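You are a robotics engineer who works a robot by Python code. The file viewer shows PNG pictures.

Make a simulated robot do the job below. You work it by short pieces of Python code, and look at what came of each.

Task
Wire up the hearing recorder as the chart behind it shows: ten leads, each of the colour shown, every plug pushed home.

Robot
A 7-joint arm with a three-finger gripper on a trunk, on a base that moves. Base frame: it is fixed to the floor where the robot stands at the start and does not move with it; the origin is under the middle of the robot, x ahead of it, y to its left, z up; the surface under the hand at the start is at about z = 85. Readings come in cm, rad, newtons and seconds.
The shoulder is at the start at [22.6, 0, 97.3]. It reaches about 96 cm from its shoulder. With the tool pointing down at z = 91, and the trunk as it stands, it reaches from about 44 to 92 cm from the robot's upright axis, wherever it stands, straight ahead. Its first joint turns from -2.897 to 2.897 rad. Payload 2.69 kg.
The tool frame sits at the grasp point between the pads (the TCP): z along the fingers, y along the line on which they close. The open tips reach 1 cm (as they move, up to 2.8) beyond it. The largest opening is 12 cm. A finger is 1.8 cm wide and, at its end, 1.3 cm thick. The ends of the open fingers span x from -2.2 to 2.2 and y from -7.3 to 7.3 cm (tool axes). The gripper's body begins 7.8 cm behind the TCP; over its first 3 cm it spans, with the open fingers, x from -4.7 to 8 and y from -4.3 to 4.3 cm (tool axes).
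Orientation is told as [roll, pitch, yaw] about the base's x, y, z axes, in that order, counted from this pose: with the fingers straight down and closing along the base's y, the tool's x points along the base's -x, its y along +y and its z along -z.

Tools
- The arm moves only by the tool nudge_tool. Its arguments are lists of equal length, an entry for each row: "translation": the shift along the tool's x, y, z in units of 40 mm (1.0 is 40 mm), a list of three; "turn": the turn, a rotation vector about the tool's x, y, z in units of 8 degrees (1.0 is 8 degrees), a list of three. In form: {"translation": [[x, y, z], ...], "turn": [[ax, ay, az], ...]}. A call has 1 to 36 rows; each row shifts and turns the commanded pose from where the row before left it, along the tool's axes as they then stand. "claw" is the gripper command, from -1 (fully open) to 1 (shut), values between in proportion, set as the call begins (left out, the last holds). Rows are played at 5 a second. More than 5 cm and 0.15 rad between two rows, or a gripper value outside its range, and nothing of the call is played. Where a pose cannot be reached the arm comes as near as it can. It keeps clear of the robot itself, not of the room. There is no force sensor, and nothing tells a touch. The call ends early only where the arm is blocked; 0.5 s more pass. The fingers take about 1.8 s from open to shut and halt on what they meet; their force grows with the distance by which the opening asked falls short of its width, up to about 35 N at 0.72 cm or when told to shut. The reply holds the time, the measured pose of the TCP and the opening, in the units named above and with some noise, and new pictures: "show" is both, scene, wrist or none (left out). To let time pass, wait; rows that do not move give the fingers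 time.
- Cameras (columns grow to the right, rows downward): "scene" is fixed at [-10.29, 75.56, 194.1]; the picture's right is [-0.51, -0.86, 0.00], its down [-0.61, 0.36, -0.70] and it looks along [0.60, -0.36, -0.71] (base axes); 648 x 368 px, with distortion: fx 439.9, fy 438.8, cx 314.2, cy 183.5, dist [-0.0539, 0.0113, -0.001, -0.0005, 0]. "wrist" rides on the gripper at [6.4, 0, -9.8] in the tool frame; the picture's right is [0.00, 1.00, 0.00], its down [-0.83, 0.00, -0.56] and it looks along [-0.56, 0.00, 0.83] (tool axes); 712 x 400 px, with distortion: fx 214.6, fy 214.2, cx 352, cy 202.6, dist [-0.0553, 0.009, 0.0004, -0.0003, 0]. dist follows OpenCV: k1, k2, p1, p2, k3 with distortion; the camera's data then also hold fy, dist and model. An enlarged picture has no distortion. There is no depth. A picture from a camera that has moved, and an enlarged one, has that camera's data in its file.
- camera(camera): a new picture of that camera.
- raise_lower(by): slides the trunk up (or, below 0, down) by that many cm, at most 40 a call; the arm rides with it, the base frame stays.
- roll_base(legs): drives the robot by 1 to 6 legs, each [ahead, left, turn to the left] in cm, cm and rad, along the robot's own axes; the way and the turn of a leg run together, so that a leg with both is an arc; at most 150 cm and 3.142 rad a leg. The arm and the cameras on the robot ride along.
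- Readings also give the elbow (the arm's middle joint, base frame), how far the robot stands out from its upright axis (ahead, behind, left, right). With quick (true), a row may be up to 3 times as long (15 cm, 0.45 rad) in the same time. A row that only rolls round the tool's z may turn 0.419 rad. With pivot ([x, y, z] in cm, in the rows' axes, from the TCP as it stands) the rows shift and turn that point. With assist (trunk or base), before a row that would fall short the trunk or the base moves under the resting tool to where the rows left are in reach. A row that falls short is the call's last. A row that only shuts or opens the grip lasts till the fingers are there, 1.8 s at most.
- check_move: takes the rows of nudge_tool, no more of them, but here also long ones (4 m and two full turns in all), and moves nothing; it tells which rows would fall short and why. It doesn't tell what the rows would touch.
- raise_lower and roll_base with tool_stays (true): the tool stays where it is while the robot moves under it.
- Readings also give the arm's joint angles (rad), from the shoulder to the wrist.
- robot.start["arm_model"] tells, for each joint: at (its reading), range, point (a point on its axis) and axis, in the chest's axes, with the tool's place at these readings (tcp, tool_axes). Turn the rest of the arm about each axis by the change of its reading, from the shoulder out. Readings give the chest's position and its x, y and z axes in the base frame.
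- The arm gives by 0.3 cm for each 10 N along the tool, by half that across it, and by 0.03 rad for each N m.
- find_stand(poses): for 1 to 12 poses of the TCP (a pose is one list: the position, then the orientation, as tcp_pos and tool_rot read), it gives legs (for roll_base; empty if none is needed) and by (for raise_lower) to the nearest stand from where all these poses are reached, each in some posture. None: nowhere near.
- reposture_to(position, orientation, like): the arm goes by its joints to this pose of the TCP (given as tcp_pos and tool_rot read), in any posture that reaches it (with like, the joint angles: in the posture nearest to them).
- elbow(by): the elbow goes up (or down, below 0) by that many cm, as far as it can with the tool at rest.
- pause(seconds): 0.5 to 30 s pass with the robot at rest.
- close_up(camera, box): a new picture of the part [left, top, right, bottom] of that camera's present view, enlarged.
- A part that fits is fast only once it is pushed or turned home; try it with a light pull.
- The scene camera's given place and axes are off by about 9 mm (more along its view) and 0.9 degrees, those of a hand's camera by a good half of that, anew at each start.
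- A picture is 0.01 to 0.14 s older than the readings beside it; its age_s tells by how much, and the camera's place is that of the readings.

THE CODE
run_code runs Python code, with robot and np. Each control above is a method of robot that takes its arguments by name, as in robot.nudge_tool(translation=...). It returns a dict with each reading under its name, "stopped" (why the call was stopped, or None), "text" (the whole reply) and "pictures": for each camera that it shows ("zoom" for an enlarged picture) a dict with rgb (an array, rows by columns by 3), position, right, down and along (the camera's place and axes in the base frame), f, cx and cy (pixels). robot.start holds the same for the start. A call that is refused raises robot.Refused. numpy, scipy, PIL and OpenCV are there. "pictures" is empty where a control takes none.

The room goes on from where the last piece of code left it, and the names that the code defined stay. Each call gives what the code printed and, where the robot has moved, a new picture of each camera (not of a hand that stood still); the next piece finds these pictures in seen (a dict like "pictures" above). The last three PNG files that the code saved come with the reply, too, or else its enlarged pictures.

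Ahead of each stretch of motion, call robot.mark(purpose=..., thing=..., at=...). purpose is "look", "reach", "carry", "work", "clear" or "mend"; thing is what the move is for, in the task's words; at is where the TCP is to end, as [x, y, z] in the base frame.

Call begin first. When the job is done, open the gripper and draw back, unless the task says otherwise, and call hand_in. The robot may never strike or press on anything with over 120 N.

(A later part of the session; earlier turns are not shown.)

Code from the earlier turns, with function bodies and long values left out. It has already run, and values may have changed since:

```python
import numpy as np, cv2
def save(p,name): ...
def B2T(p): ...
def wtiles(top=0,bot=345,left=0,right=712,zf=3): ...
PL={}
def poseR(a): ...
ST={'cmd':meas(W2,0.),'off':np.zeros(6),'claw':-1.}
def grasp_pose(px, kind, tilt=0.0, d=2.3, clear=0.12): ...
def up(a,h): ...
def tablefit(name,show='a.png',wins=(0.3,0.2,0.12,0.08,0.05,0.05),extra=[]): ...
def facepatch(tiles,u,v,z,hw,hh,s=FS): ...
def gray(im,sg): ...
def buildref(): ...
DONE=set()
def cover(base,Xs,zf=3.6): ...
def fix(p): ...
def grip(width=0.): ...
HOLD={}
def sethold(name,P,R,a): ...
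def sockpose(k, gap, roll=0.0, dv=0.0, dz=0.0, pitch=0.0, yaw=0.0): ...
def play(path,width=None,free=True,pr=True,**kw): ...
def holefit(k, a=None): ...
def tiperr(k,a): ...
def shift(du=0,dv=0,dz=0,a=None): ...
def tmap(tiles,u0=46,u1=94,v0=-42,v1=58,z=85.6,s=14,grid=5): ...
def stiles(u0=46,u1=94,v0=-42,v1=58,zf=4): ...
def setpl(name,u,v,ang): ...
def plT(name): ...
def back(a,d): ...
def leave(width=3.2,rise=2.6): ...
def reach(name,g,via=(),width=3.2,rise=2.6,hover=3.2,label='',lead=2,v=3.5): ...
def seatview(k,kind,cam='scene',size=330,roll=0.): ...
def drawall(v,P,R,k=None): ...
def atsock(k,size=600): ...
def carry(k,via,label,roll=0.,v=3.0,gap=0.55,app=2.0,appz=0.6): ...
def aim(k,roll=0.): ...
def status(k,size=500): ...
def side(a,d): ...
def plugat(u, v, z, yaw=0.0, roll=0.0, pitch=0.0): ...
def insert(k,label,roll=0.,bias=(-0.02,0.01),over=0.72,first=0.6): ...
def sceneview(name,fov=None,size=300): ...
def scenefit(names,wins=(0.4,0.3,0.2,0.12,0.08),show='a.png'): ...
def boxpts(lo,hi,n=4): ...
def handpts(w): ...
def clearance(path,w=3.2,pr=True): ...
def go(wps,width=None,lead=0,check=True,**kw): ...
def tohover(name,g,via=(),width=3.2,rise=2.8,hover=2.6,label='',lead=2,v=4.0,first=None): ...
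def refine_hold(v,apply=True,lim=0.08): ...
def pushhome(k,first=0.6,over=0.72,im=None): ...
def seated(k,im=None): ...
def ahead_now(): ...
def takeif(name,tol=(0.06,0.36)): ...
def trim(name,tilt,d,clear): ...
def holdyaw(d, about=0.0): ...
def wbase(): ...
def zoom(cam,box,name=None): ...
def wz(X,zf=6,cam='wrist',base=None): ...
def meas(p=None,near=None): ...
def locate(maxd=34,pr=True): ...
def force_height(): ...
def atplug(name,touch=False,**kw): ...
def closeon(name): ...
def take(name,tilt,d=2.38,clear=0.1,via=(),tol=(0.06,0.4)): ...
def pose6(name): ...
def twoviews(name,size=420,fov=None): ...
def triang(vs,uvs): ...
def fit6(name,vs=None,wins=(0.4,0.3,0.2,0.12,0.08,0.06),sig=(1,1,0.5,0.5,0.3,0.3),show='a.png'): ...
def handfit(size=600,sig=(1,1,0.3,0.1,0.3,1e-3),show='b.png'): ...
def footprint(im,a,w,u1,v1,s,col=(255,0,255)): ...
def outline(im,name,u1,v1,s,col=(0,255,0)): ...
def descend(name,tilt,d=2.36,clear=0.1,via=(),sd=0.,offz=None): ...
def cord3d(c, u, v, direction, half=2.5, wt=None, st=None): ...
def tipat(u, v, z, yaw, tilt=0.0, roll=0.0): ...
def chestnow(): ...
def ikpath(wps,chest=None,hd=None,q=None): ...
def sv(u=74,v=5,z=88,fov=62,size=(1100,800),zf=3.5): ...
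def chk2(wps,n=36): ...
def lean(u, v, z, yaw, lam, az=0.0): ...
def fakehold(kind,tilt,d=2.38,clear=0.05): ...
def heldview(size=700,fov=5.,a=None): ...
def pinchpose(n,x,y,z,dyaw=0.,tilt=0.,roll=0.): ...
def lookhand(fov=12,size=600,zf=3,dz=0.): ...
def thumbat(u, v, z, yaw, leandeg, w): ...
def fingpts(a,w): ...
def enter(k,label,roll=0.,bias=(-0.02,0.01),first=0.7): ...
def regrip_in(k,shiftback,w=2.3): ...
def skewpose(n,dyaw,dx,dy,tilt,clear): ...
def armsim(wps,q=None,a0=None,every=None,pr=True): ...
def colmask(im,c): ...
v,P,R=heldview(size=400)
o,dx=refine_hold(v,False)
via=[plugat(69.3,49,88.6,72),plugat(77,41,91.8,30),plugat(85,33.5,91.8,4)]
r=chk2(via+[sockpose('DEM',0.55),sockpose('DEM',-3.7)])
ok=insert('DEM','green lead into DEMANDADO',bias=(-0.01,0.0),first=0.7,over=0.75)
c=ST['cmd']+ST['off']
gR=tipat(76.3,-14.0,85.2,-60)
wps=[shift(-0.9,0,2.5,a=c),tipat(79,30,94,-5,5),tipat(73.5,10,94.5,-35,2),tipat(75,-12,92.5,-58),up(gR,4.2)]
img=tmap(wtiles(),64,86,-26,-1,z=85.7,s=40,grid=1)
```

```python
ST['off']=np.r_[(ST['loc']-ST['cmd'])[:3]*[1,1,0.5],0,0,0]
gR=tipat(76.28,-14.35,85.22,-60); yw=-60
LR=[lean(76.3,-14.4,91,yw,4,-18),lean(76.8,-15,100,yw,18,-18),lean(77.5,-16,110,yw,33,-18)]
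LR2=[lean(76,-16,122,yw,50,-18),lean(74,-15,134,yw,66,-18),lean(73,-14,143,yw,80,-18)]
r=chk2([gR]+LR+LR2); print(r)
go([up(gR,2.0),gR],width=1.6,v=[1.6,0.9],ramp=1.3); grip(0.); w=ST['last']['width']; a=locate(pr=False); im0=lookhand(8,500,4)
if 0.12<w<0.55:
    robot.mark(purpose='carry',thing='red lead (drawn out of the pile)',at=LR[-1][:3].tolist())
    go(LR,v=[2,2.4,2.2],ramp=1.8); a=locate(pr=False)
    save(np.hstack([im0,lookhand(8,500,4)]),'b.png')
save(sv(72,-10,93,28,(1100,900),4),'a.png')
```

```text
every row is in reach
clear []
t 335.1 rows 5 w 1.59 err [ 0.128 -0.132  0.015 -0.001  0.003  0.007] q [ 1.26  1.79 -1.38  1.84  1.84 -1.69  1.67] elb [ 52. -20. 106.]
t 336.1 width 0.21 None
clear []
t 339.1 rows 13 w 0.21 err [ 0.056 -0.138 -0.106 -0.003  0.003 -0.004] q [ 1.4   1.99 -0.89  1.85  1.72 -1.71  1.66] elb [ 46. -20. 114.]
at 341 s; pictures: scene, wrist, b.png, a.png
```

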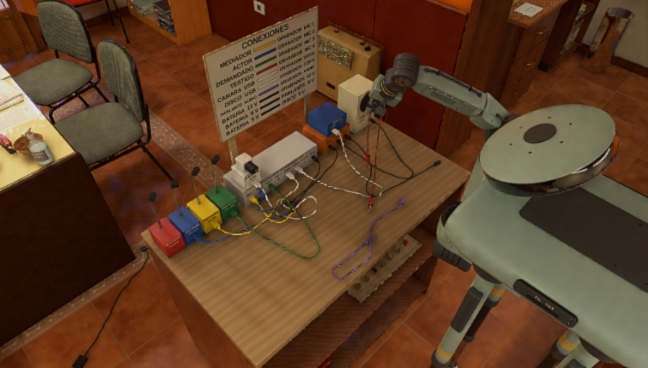

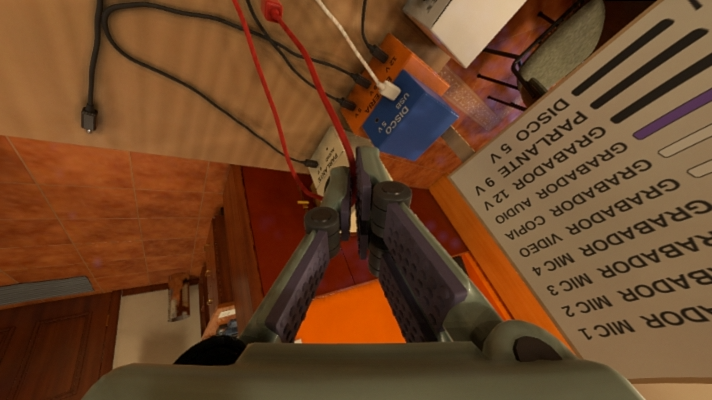

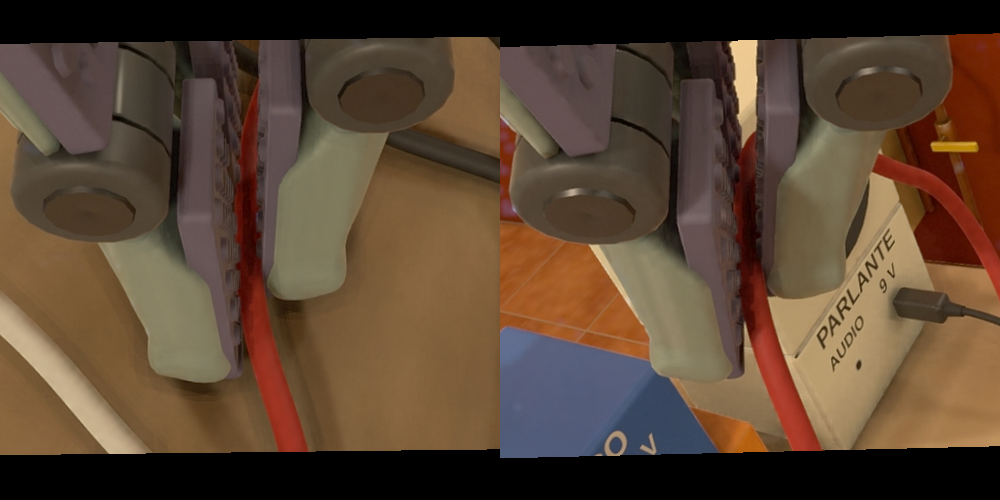

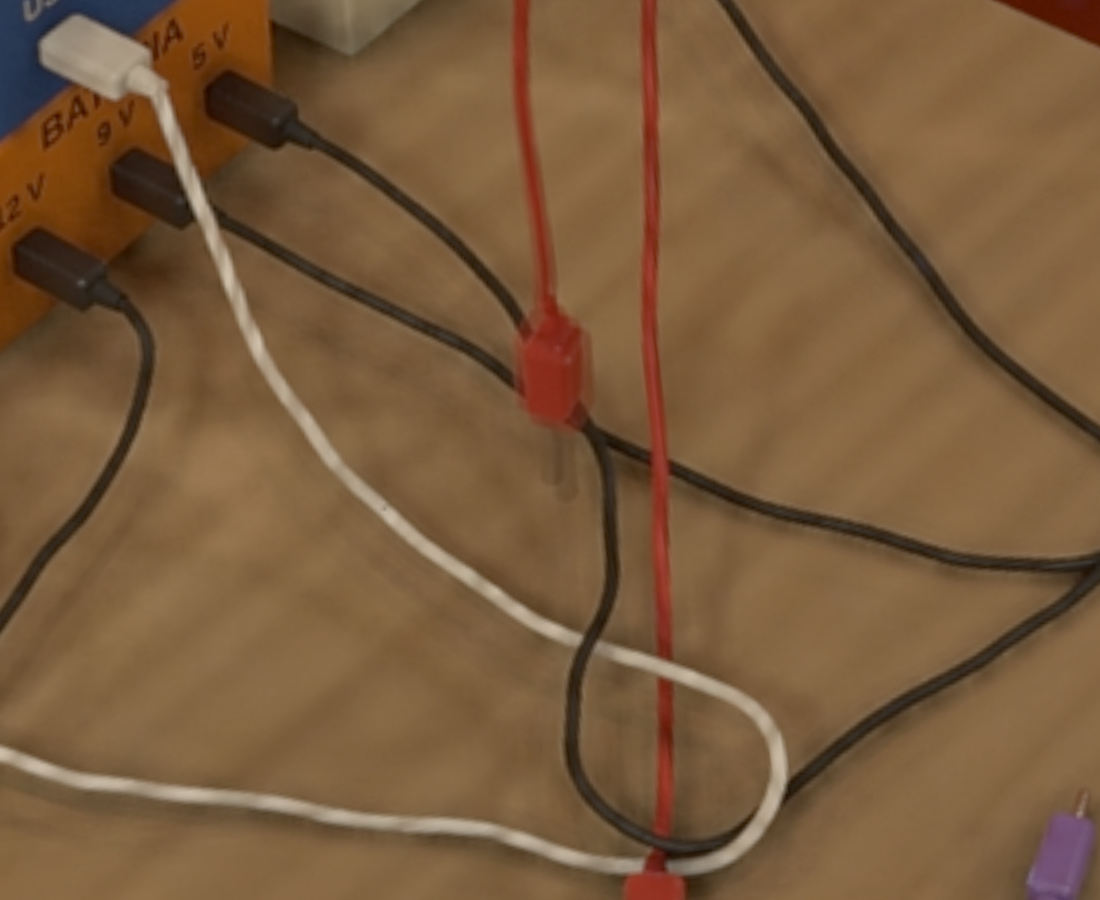

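```python
im0=sv(67,-6,87,11,(600,600),6)
go([lean(76.5,-15.5,117,yw,43,-18)],v=1.4,ramp=1.8)
save(np.hstack([im0['rgb'] if isinstance(im0,dict) else im0,(lambda s:s['rgb'] if isinstance(s,dict) else s)(sv(68,-8,89,14,(600,600),6))]),'a.png')
```

```text
clear []
t 346.0 rows 7 w 0.21 err [ 0.16  -0.045 -0.     0.006  0.002  0.001] q [ 1.37  1.99 -0.72  1.85  1.62 -1.78  1.66] elb [ 46. -20. 114.]
at 347 s; pictures: scene, wrist, a.png
```

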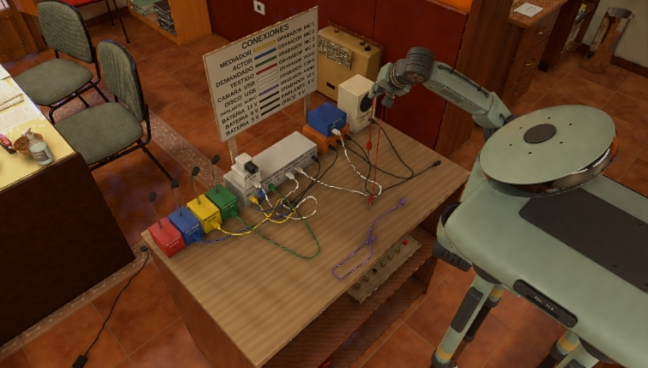

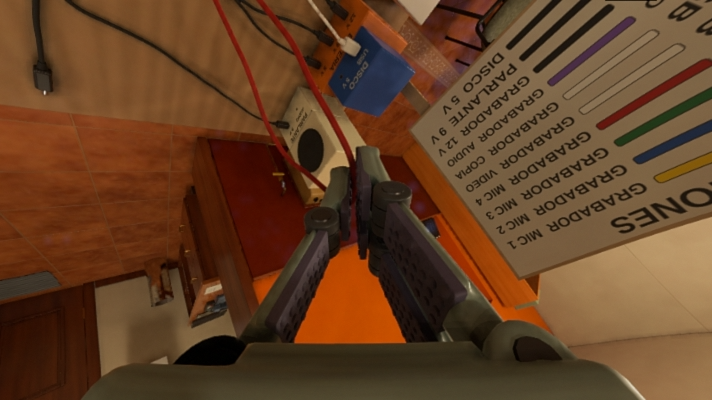

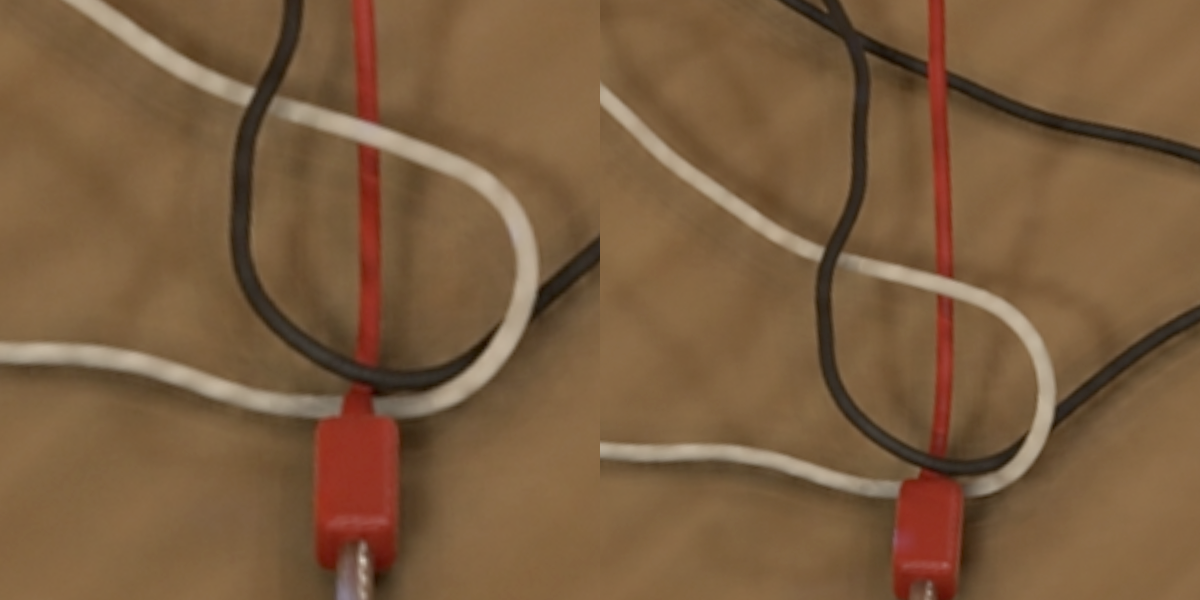

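```python
def rgbof(s): return s['rgb'] if isinstance(s,dict) else s
go([lean(76,-15,127,yw,57,-18)],v=1.5,ramp=1.8)
save(sv(71,-9,92,22,(1000,900),5),'a.png')
```

```text
clear []
t 352.7 rows 9 w 0.21 err [ 0.055 -0.19   0.012  0.     0.006  0.002] q [ 1.32  2.02 -0.56  1.79  1.45 -1.81  1.62] elb [ 47. -18. 116.]
at 353 s; pictures: scene, wrist, a.png
```

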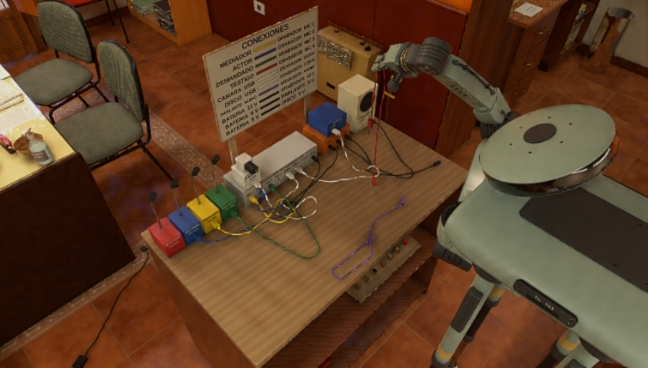

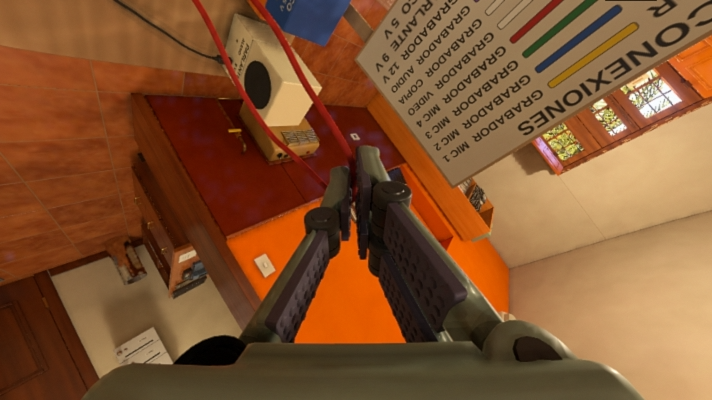

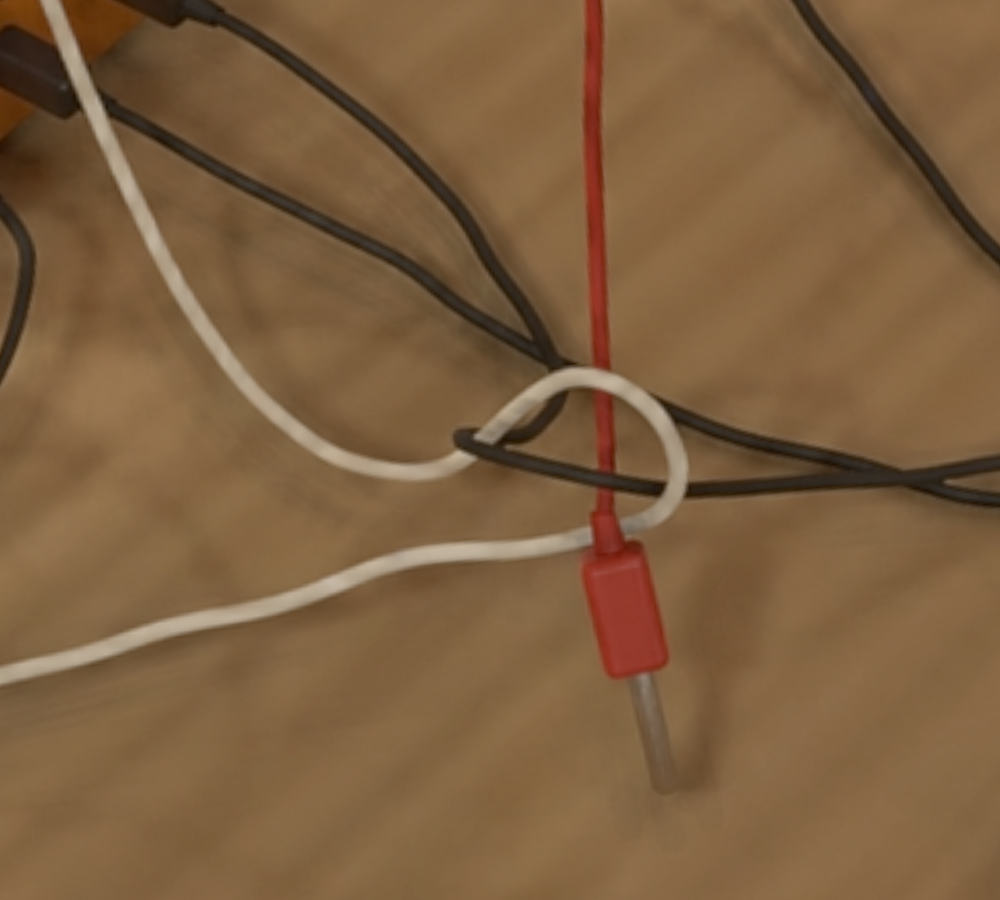

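```python
go([lean(75,-14,136,yw,69,-18)],v=1.4,ramp=1.8)
save(sv(74,-11,95,24,(1000,900),5),'a.png')
```

```text
clear []
t 355.1 rows 8 w 0.21 err [ 0.135 -0.099 -0.159  0.004  0.     0.001] q [ 1.22  2.07 -0.44  1.71  1.25 -1.84  1.54] elb [ 49. -16. 117.]
at 356 s; pictures: scene, wrist, a.png
```

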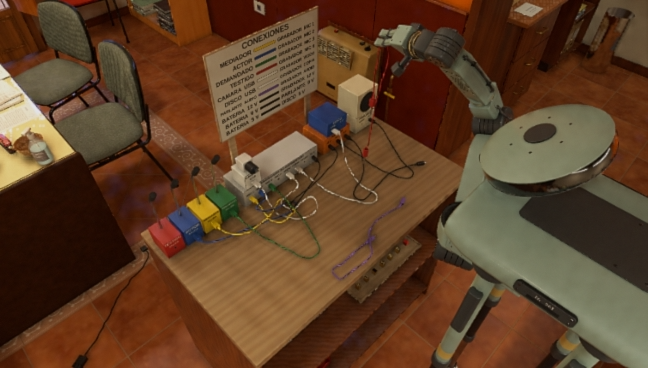

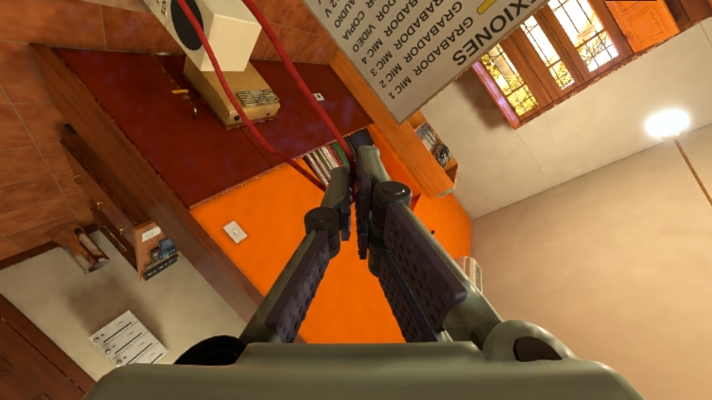

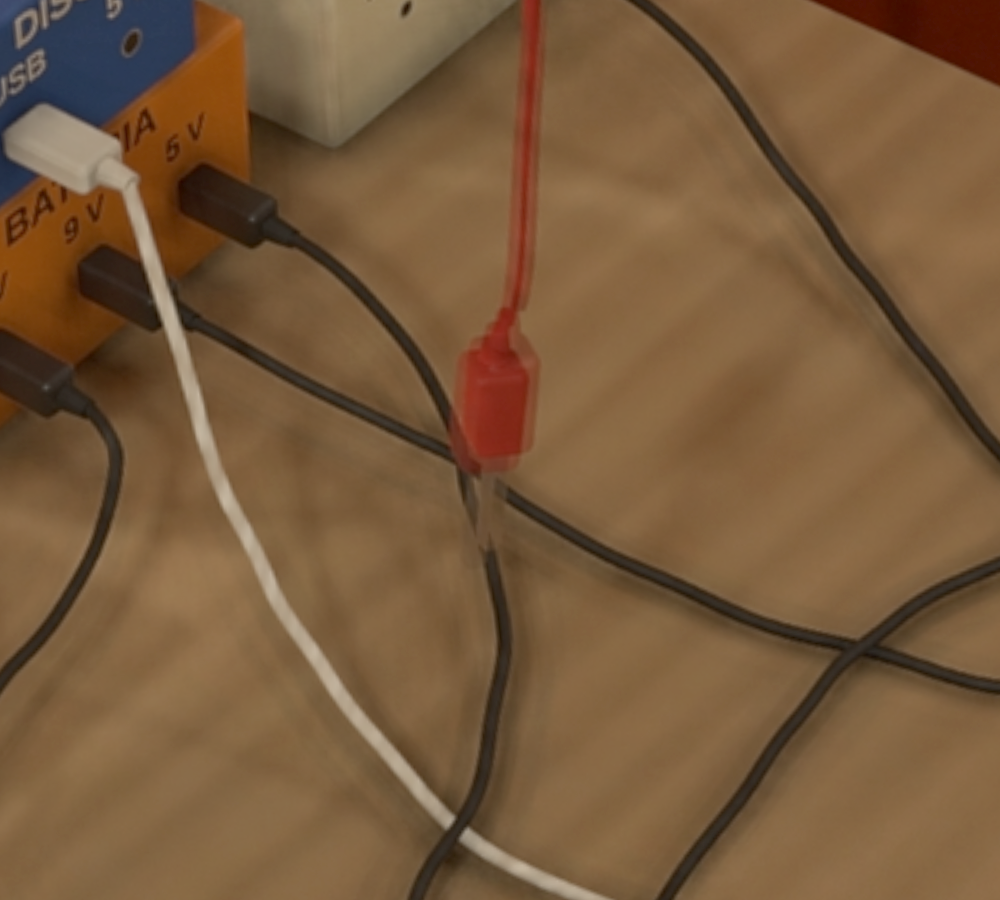

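```python
save(tmap(stiles(48,95,-42,60),48,95,-42,60,s=14),'a.png')
v=sv(75,-14,113,52,(900,1000),3); save(v,'b.png'); print(ST['cmd'], B2T(poseR(ST['cmd'])[:,0]), B2T(poseR(ST['cmd'])[:,1]))
```

```text
[ 73.546   5.748 136.961  -0.369   1.094   0.675] [-0.047  0.719 -0.694] [0.458 0.633 0.625]
at 363 s; pictures: a.png, b.png
```

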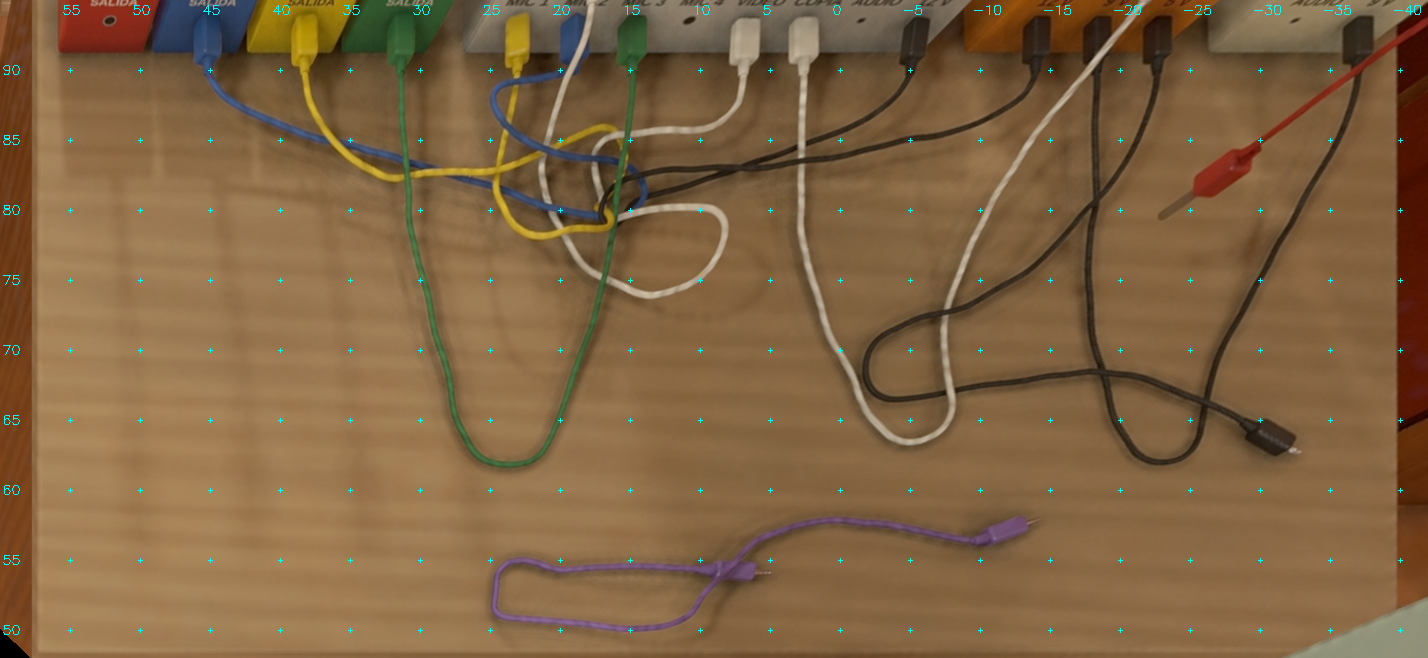

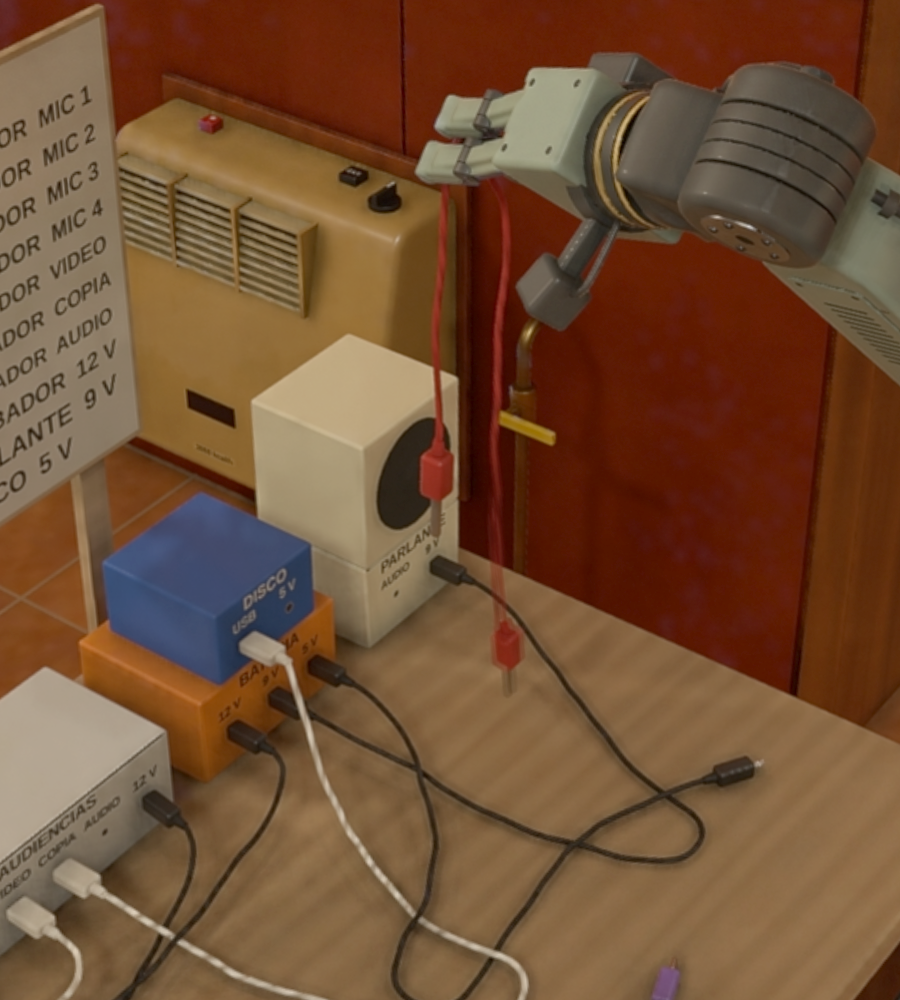

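```python
LD=[lean(72,-3,137,-46,72,-4),lean(68,22,136,-15,72,30),lean(69,45,133.5,8,68,52),lean(70,50,128,10,62,55),lean(64.5,42.5,117,5,53,55),lean(59,35,105,-2,42,52),lean(54.5,29,93.5,-8,30,48),lean(53.5,27.5,89.5,-10,26,46)]
r=chk2(LD); print(r); armsim(LD)
if r.startswith('every row'):
    robot.mark(purpose='carry',thing='red lead (laid out on the free left side)',at=LD[-1][:3].tolist())
    go(LD,v=[3.0,3.5,3.0,2.0,2.8,3.0,3.0,2.0],ramp=3.0)
    save(tmap(stiles(48,95,-2,60),48,95,-2,60,s=20),'a.png')
```

```text
every row is in reach
[ 69.  -3. 138.] [ 1.11  2.11 -0.35  1.81  1.36 -1.83  1.61] err 0.00 elbow [ 45. -26. 119.] wrist [ 47.  -1. 145.]
[ 66.  21. 137.] [ 0.67  2.16 -0.44  1.81  1.47 -1.63  1.71] err 0.00 elbow [ 54. -16. 120.] wrist [ 46.   9. 144.]
[ 67.  43. 135.] [ 0.11  2.16 -0.8   1.51  1.38 -1.39  1.51] err 0.00 elbow [ 60.  -1. 120.] wrist [ 54.  26. 143.]
[ 69.  48. 129.] [-0.01  2.12 -0.93  1.45  1.4  -1.37  1.48] err 0.00 elbow [ 61.   3. 118.] wrist [ 57.  31. 140.]
[ 63.  41. 119.] [ 0.2   1.99 -0.84  1.87  1.5  -1.49  1.76] err 0.00 elbow [ 63.  -4. 114.] wrist [ 52.  25. 133.]
[ 58.  34. 107.] [ 0.33  1.89 -0.84  2.22  1.62 -1.59  2.05] err 0.00 elbow [ 64.  -9. 111.] wrist [ 48.  21. 125.]
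[54. 28. 96.] [ 0.39  1.82 -0.95  2.47  1.71 -1.61  2.29] err 0.00 elbow [ 64. -11. 108.] wrist [ 46.  19. 116.]
[53. 27. 92.] [ 0.4   1.8  -1.03  2.52  1.7  -1.6   2.36] err 0.00 elbow [ 64. -11. 107.] wrist [ 45.  19. 113.]
clear []
t 374.8 rows 41 w 0.21 err [ 0.195 -0.188 -0.052  0.005  0.008  0.004] q [ 0.37  1.73 -1.01  2.52  1.66 -1.68  2.36] elb [ 66.   7. 105.]
at 375 s; pictures: scene, wrist, a.png
```

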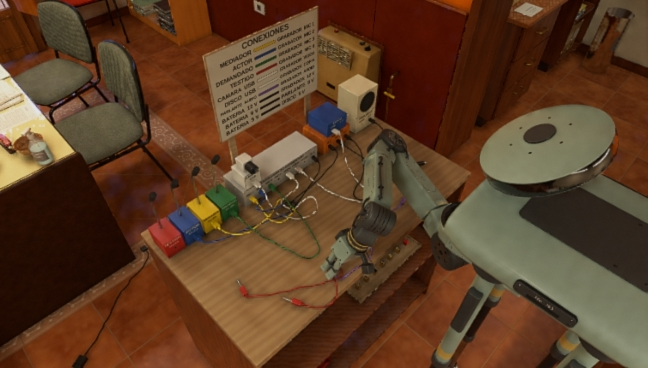

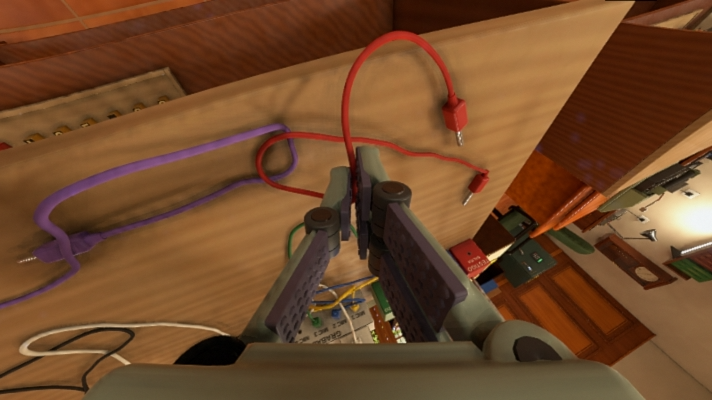

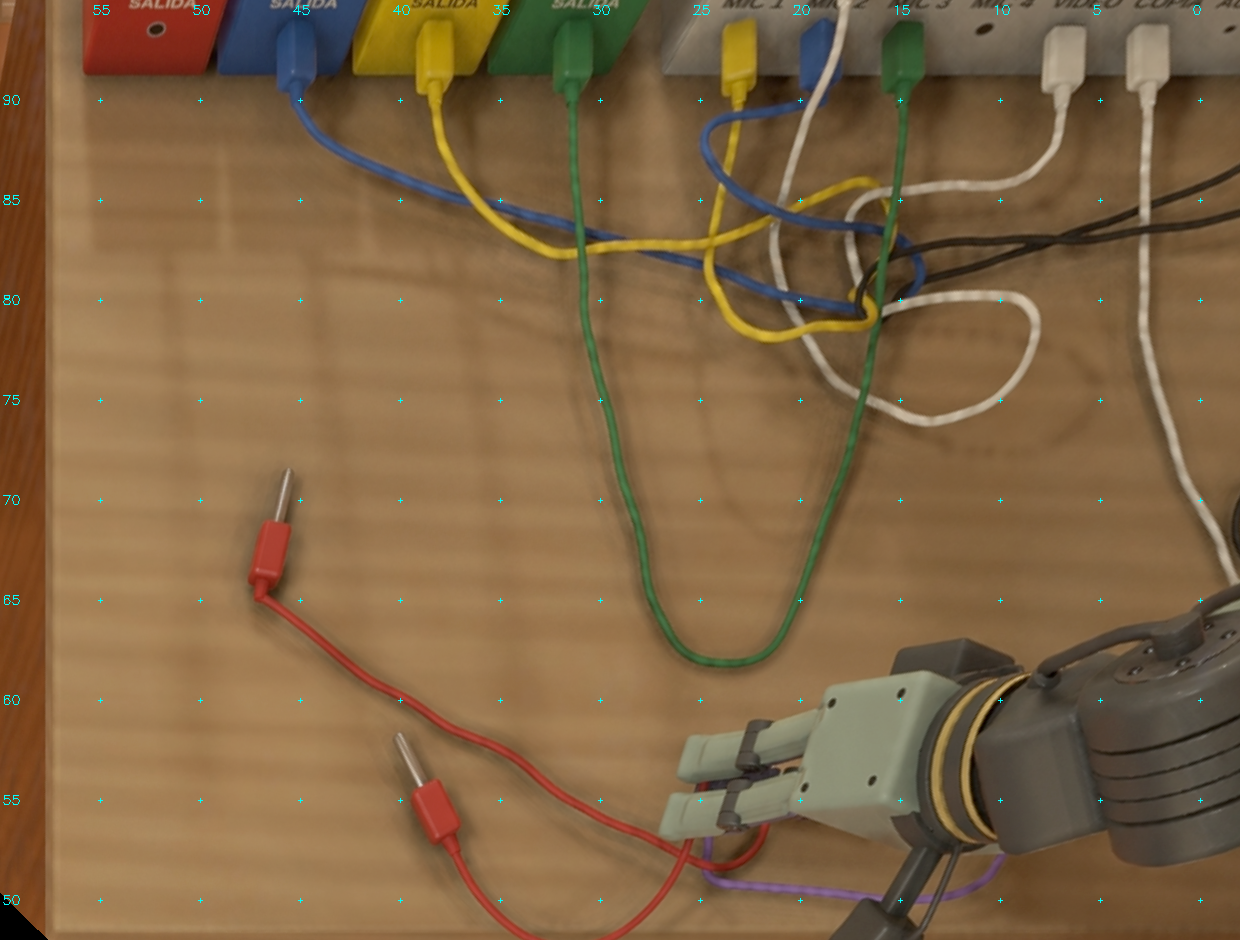

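```python
e=lean(57.3,29,86.6,-8,14,46)
go([e],v=1.6,ramp=1.4); grip(2.6)
setpl('Ra',55.6,38.7,28); setpl('Rb',68.7,46.2,-12)
save(tmap(stiles(46,76,15,58,zf=5),46,76,15,58,s=28,grid=2),'b.png')
scenefit(['Ra','Rb'],wins=(0.6,0.4,0.3,0.2,0.12,0.08))
```

```text
clear []
t 376.5 rows 5 w 0.21 err [ 0.471 -0.031 -0.061  0.001 -0.001  0.002] q [ 0.32  1.68 -1.16  2.3   1.7  -1.71  2.14] elb [ 66.   9. 103.]
t 377.3 width 2.62 None
Ra [55.69  38.813 23.82 ] moved [ 0.058  0.132 -0.073] res 0.002
Rb [ 68.497  46.269 -13.034] moved [-0.214  0.015 -0.018] res 0.014
at 377 s; pictures: scene, wrist, b.png, a.png
```

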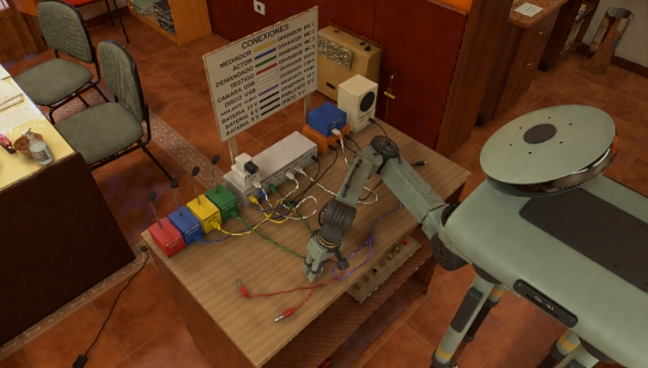

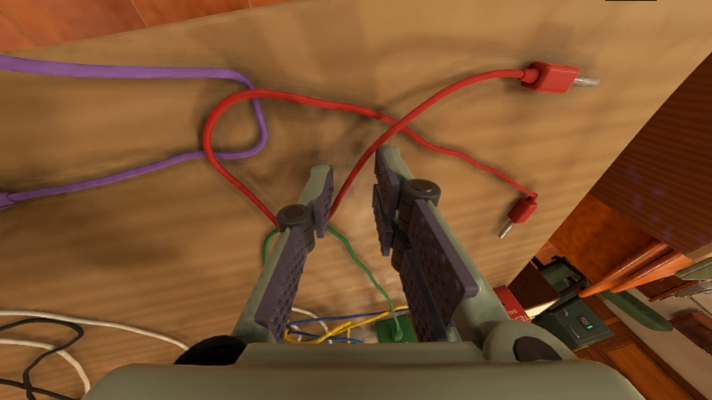

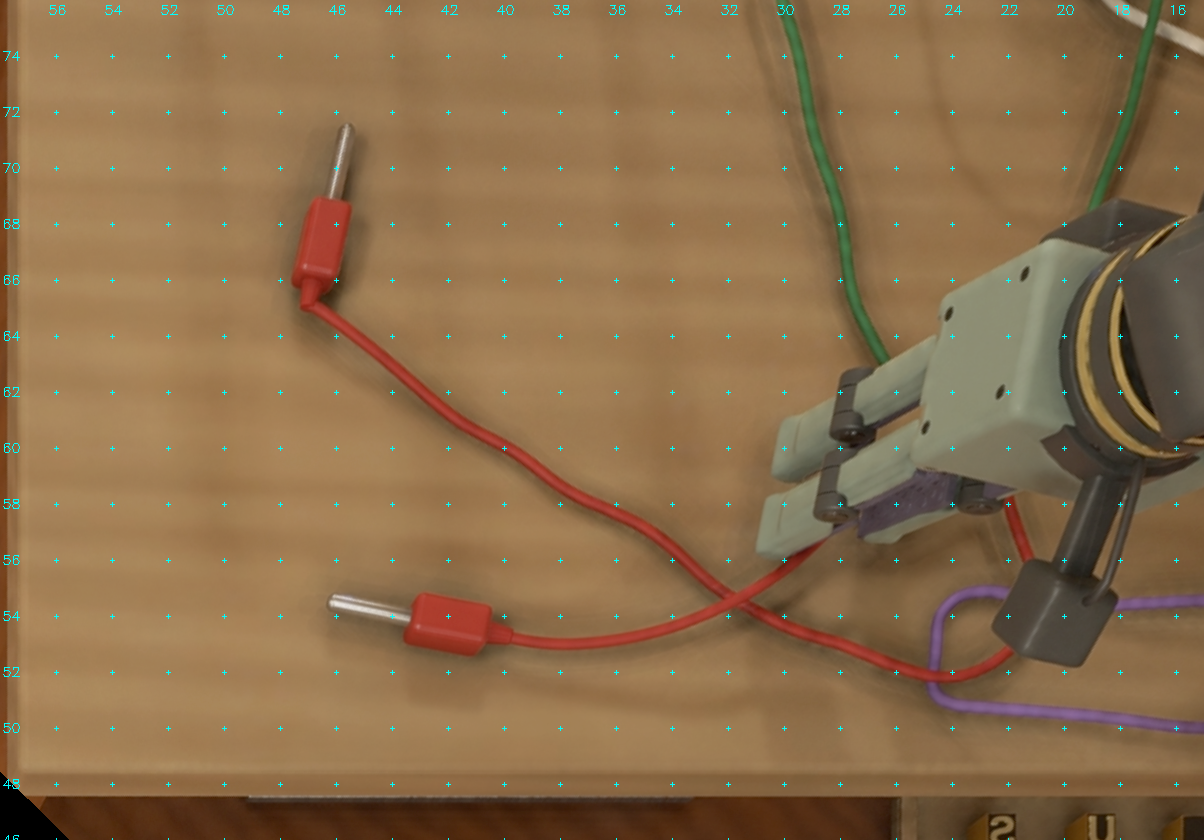

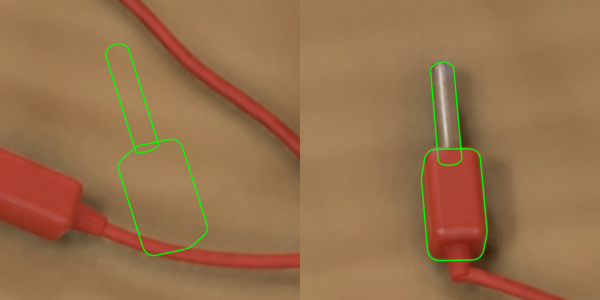

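```python
setpl('Ra',53.9,43.3,80); scenefit(['Ra'],wins=(0.6,0.4,0.3,0.2,0.12,0.08),show='b.png')
g=grasp_pose(PL['Ra'],'jack',tilt=0.08,d=2.38,clear=0.1); c=ST['cmd']+ST['off']
first=shift(0,0,3.2,a=c); via=[tipat(55,36,90,45,5,3)]
r=chk2([first]+via+[up(g,2.6),g]); print(r); armsim([first]+via+[up(g,2.6),g])
ST['off']=np.r_[0.1,-0.08,0,0,0,0]
if r.startswith('every row'):
    tohover('Ra',g,via=via,width=2.7,first=first,lead=0,label='red lead, first plug',v=3.2)
    take('Ra',0.08,2.4,-0.04)
```

```text
Ra [53.888 43.431 79.693] moved [-0.045  0.123 -0.005] res 0.020
every row is in reach
[57. 29. 93.] [ 0.29  1.73 -1.08  2.25  1.78 -1.75  2.14] err 0.00 elbow [ 66.  -8. 105.] wrist [ 53.  24. 115.]
[55. 36. 93.] [ 0.02  1.69 -1.13  2.    1.81 -1.84  1.25] err 0.00 elbow [ 67.   2. 103.] wrist [ 54.  33. 116.]
[53. 41. 91.] [-0.14  1.65 -1.18  1.89  1.73 -1.84  0.67] err 0.00 elbow [ 66.   8. 102.] wrist [ 53.  39. 114.]
[53. 41. 88.] [-0.12  1.62 -1.23  1.92  1.69 -1.81  0.67] err 0.00 elbow [ 67.   7. 100.] wrist [ 53.  39. 112.]
clear []
t 380.7 rows 15 w 2.64 err [ 0.027 -0.185 -0.142 -0.002 -0.001  0.001] q [-0.1   1.72 -1.25  1.9   1.78 -1.76  0.66] elb [ 63.  23. 104.]
loc n=0 rms 0.000 d [0.06 0.05 0.08] sd [0.08 0.09 0.1 ] | T [53.38 40.84 90.61] -cmd [ 0.071 -0.121 -0.055 -0.002 -0.001  0.001]
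Ra moved [ 0.07   0.06  -0.011] res 0.009
[53.971 43.471 79.075]
clear []
t 382.2 rows 5 w 2.67 err [ 0.065 -0.1    0.189  0.006  0.001  0.003] q [-0.09  1.7  -1.29  1.92  1.75 -1.72  0.66] elb [ 63.  23. 103.]
loc n=0 rms 0.000 d [ 0.   -0.01 -0.1 ] sd [0.08 0.08 0.11] | T [53.47 40.9  87.99] -cmd [ 0.069 -0.113  0.086  0.006  0.001  0.003]
height set by touch, change 0.052
Ra moved [-0.051 -0.076 -0.004] res 0.012
plug in tool [-2.35   0.034  2.492] yaw -0.01
ahead 0.13 lowest corner 0.07
hold [-2.35   0.034  2.492] ypr [-0.01   0.081 -0.003]
pin dy [np.float64(-0.114), np.float64(0.014)] body front dx -0.01
t 383.1 width 1.51 None
pin dy [np.float64(-0.116), np.float64(0.0)] body front dx 0.082
plug rose in the hand by 0.107
pin dy [np.float64(-0.118), np.float64(0.0)] body front dx -0.014
at 383 s; pictures: scene, wrist, b.png, a.png
```

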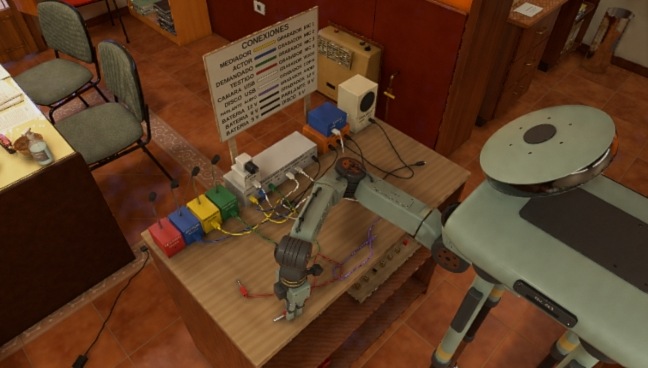

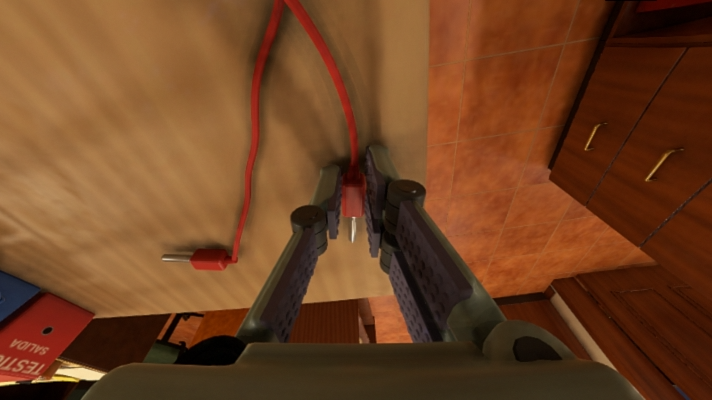

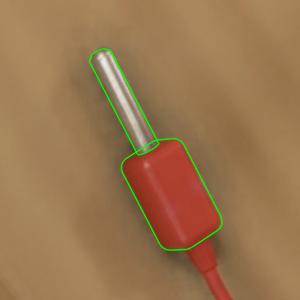

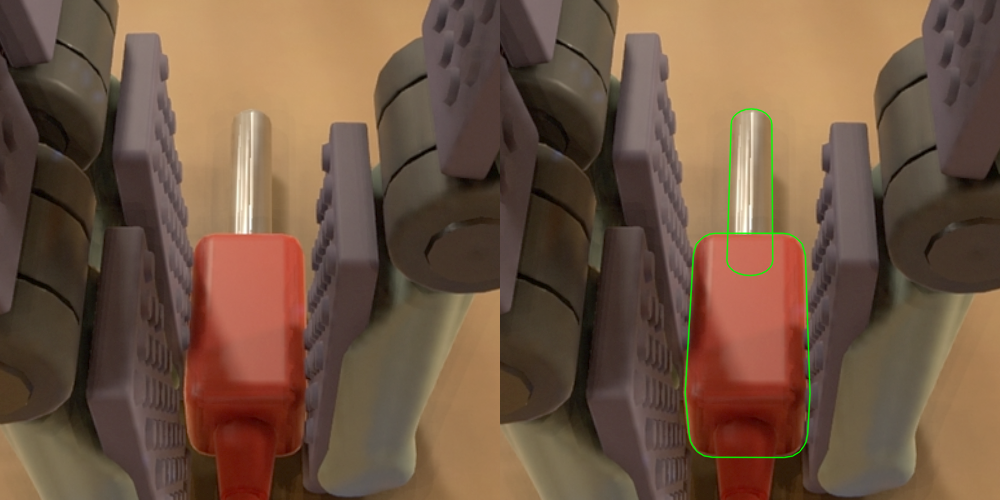

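```python
HOLD['p']=HOLD['p']-0.107*HOLD['R'][:,2]+0.085*HOLD['R'][:,0]; HOLD['dx0']=0.; print(HOLD['p'])
ST['off']=np.r_[0.05,-0.05,0,0,0,0]
via=[plugat(54.5,43,89.5,74),plugat(64,31,94,25),plugat(77,15.5,94.5,-8),plugat(86,12.5,93,0)]
r=chk2(via+[sockpose('M4',0.55),sockpose('M4',-3.7)]); print(r); clearance([sockpose('M4',-2.95)],2.3)
if r.startswith('every row'):
    carry('M4',via,'red lead to MIC 4',v=3.3,app=0.15,appz=1.8)
    o=refine_hold(ST['v'],False)
    save(tmap(stiles(48,95,-2,60),48,95,-2,60,s=16),'b.png')
```

```text
[-2.434 -0.02   2.498]
every row is in reach
clear [(('fing', 'rec'), 0.21, 0), (('palm', 'cam'), 2.75, 0), (('fing', 'cam'), 3.65, 0)]
clear [(('fing', 'rec'), 3.71, 21), (('palm', 'cam'), 4.98, 21), (('palm', 'lens'), 5.02, 21)]
t 387.9 rows 22 w 1.51 err [ 0.128  0.034 -0.006  0.003  0.001  0.001] q [ 0.56  1.78 -1.36  1.56  1.71 -1.74  1.02] elb [ 65.   1. 105.]
loc n=13 rms 0.007 d [-0.08  0.04 -0.02] sd [0.03 0.01 0.04] | T [85.44 12.42 90.36] -cmd [ 0.023  0.045 -0.04   0.001 -0.     0.003]
hole [ 0.035  0.012 -0.001  0.003] tip [-0.554  0.109 -0.043]
pin dy [np.float64(0.01), np.float64(0.006)] body front dx -0.03
at 388 s; pictures: scene, wrist, a.png, b.png
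```

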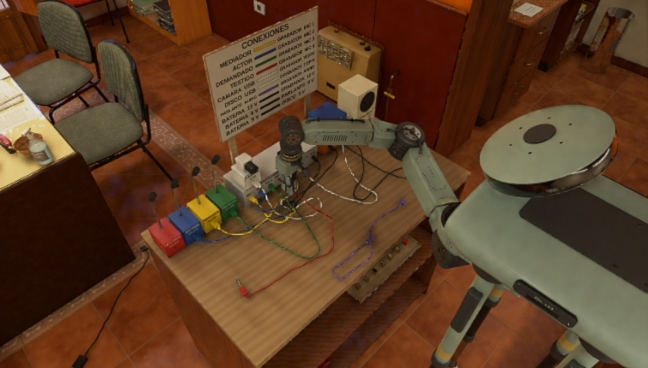

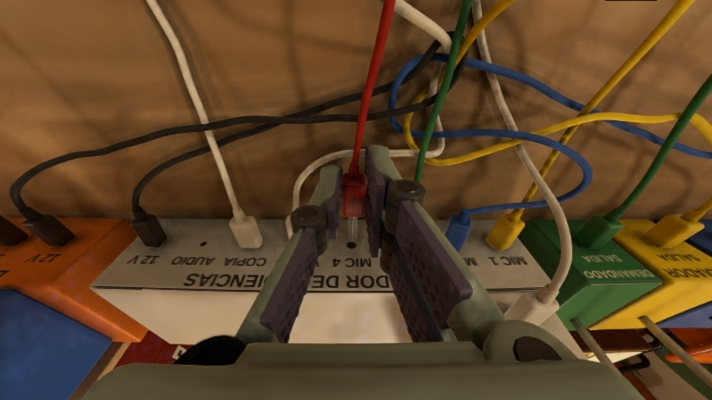

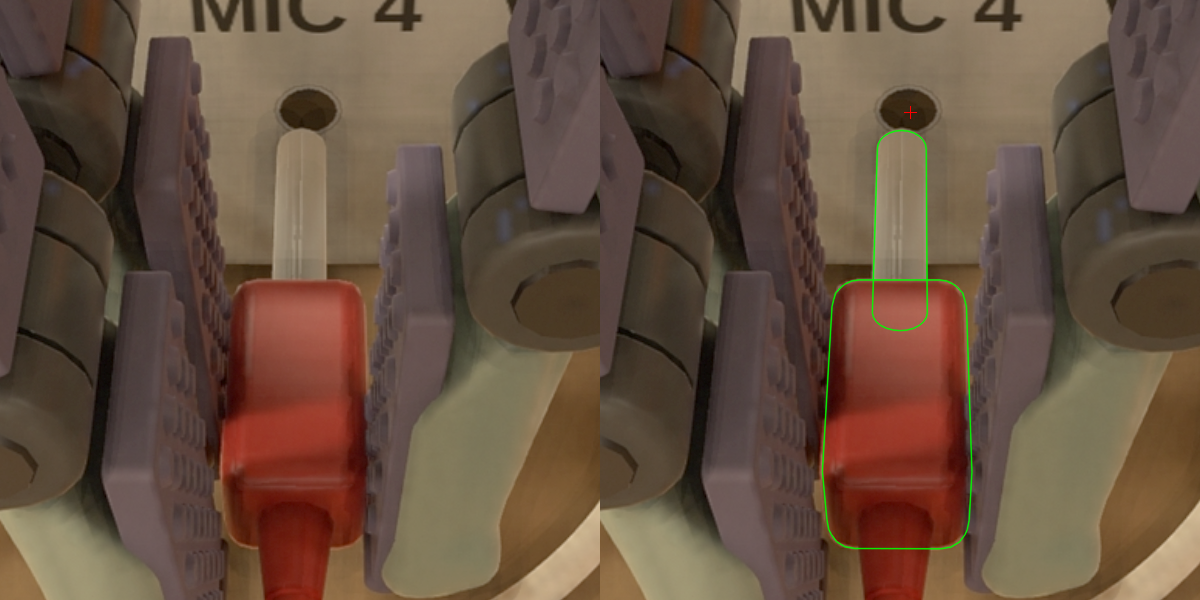

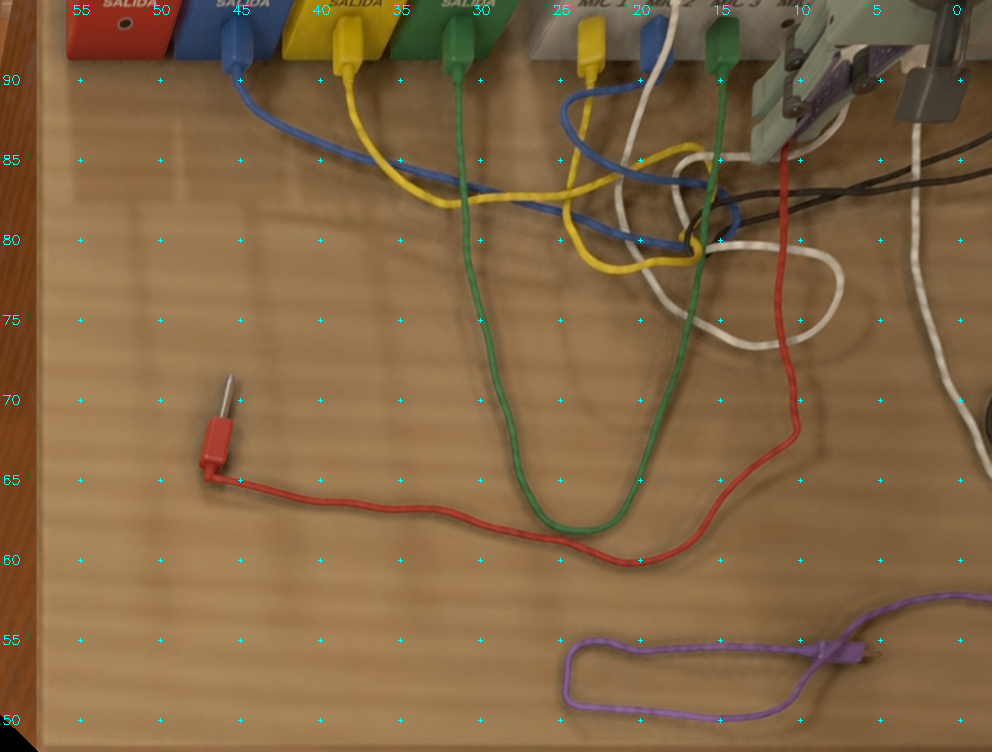

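```python
ok=insert('M4','red lead into MIC 4',bias=(-0.015,0.0),first=0.7,over=0.75); print(ok,len(DONE))
scenefit(['Rb'],show='b.png',wins=(0.6,0.4,0.3,0.2,0.12,0.08))
save(tmap(stiles(56,80,30,58,zf=6),56,80,30,58,s=30,grid=2),'c.png')
```

```text
trim v -0.074 z 0.055
pin dy [np.float64(0.008), np.float64(0.006)] body front dx -0.03
entered [ 0.785  0.012 -0.028] +dx 0.76
t 391.2 rows 9 w 1.51 err [ 0.255  0.095 -0.091  0.007 -0.001  0.   ] q [ 0.5   1.78 -1.38  1.4   1.69 -1.74  0.92] elb [ 65.   3. 106.]
loc n=9 rms 0.002 d [-0.08  0.01  0.01] sd [0.02 0.02 0.02] | T [88.98 12.34 90.37] -cmd [ 0.173  0.09  -0.081  0.006 -0.001  0.001]
pin dy [np.float64(-0.174), np.float64(-0.144)] body front dx 0.014
tip [ 2.985  0.051 -0.032] gap to face -0.021
True 16
Rb [ 68.528  46.261 -12.578] moved [0.032 0.    0.008] res 0.009
at 391 s; pictures: scene, wrist, a.png, b.png, c.png
```

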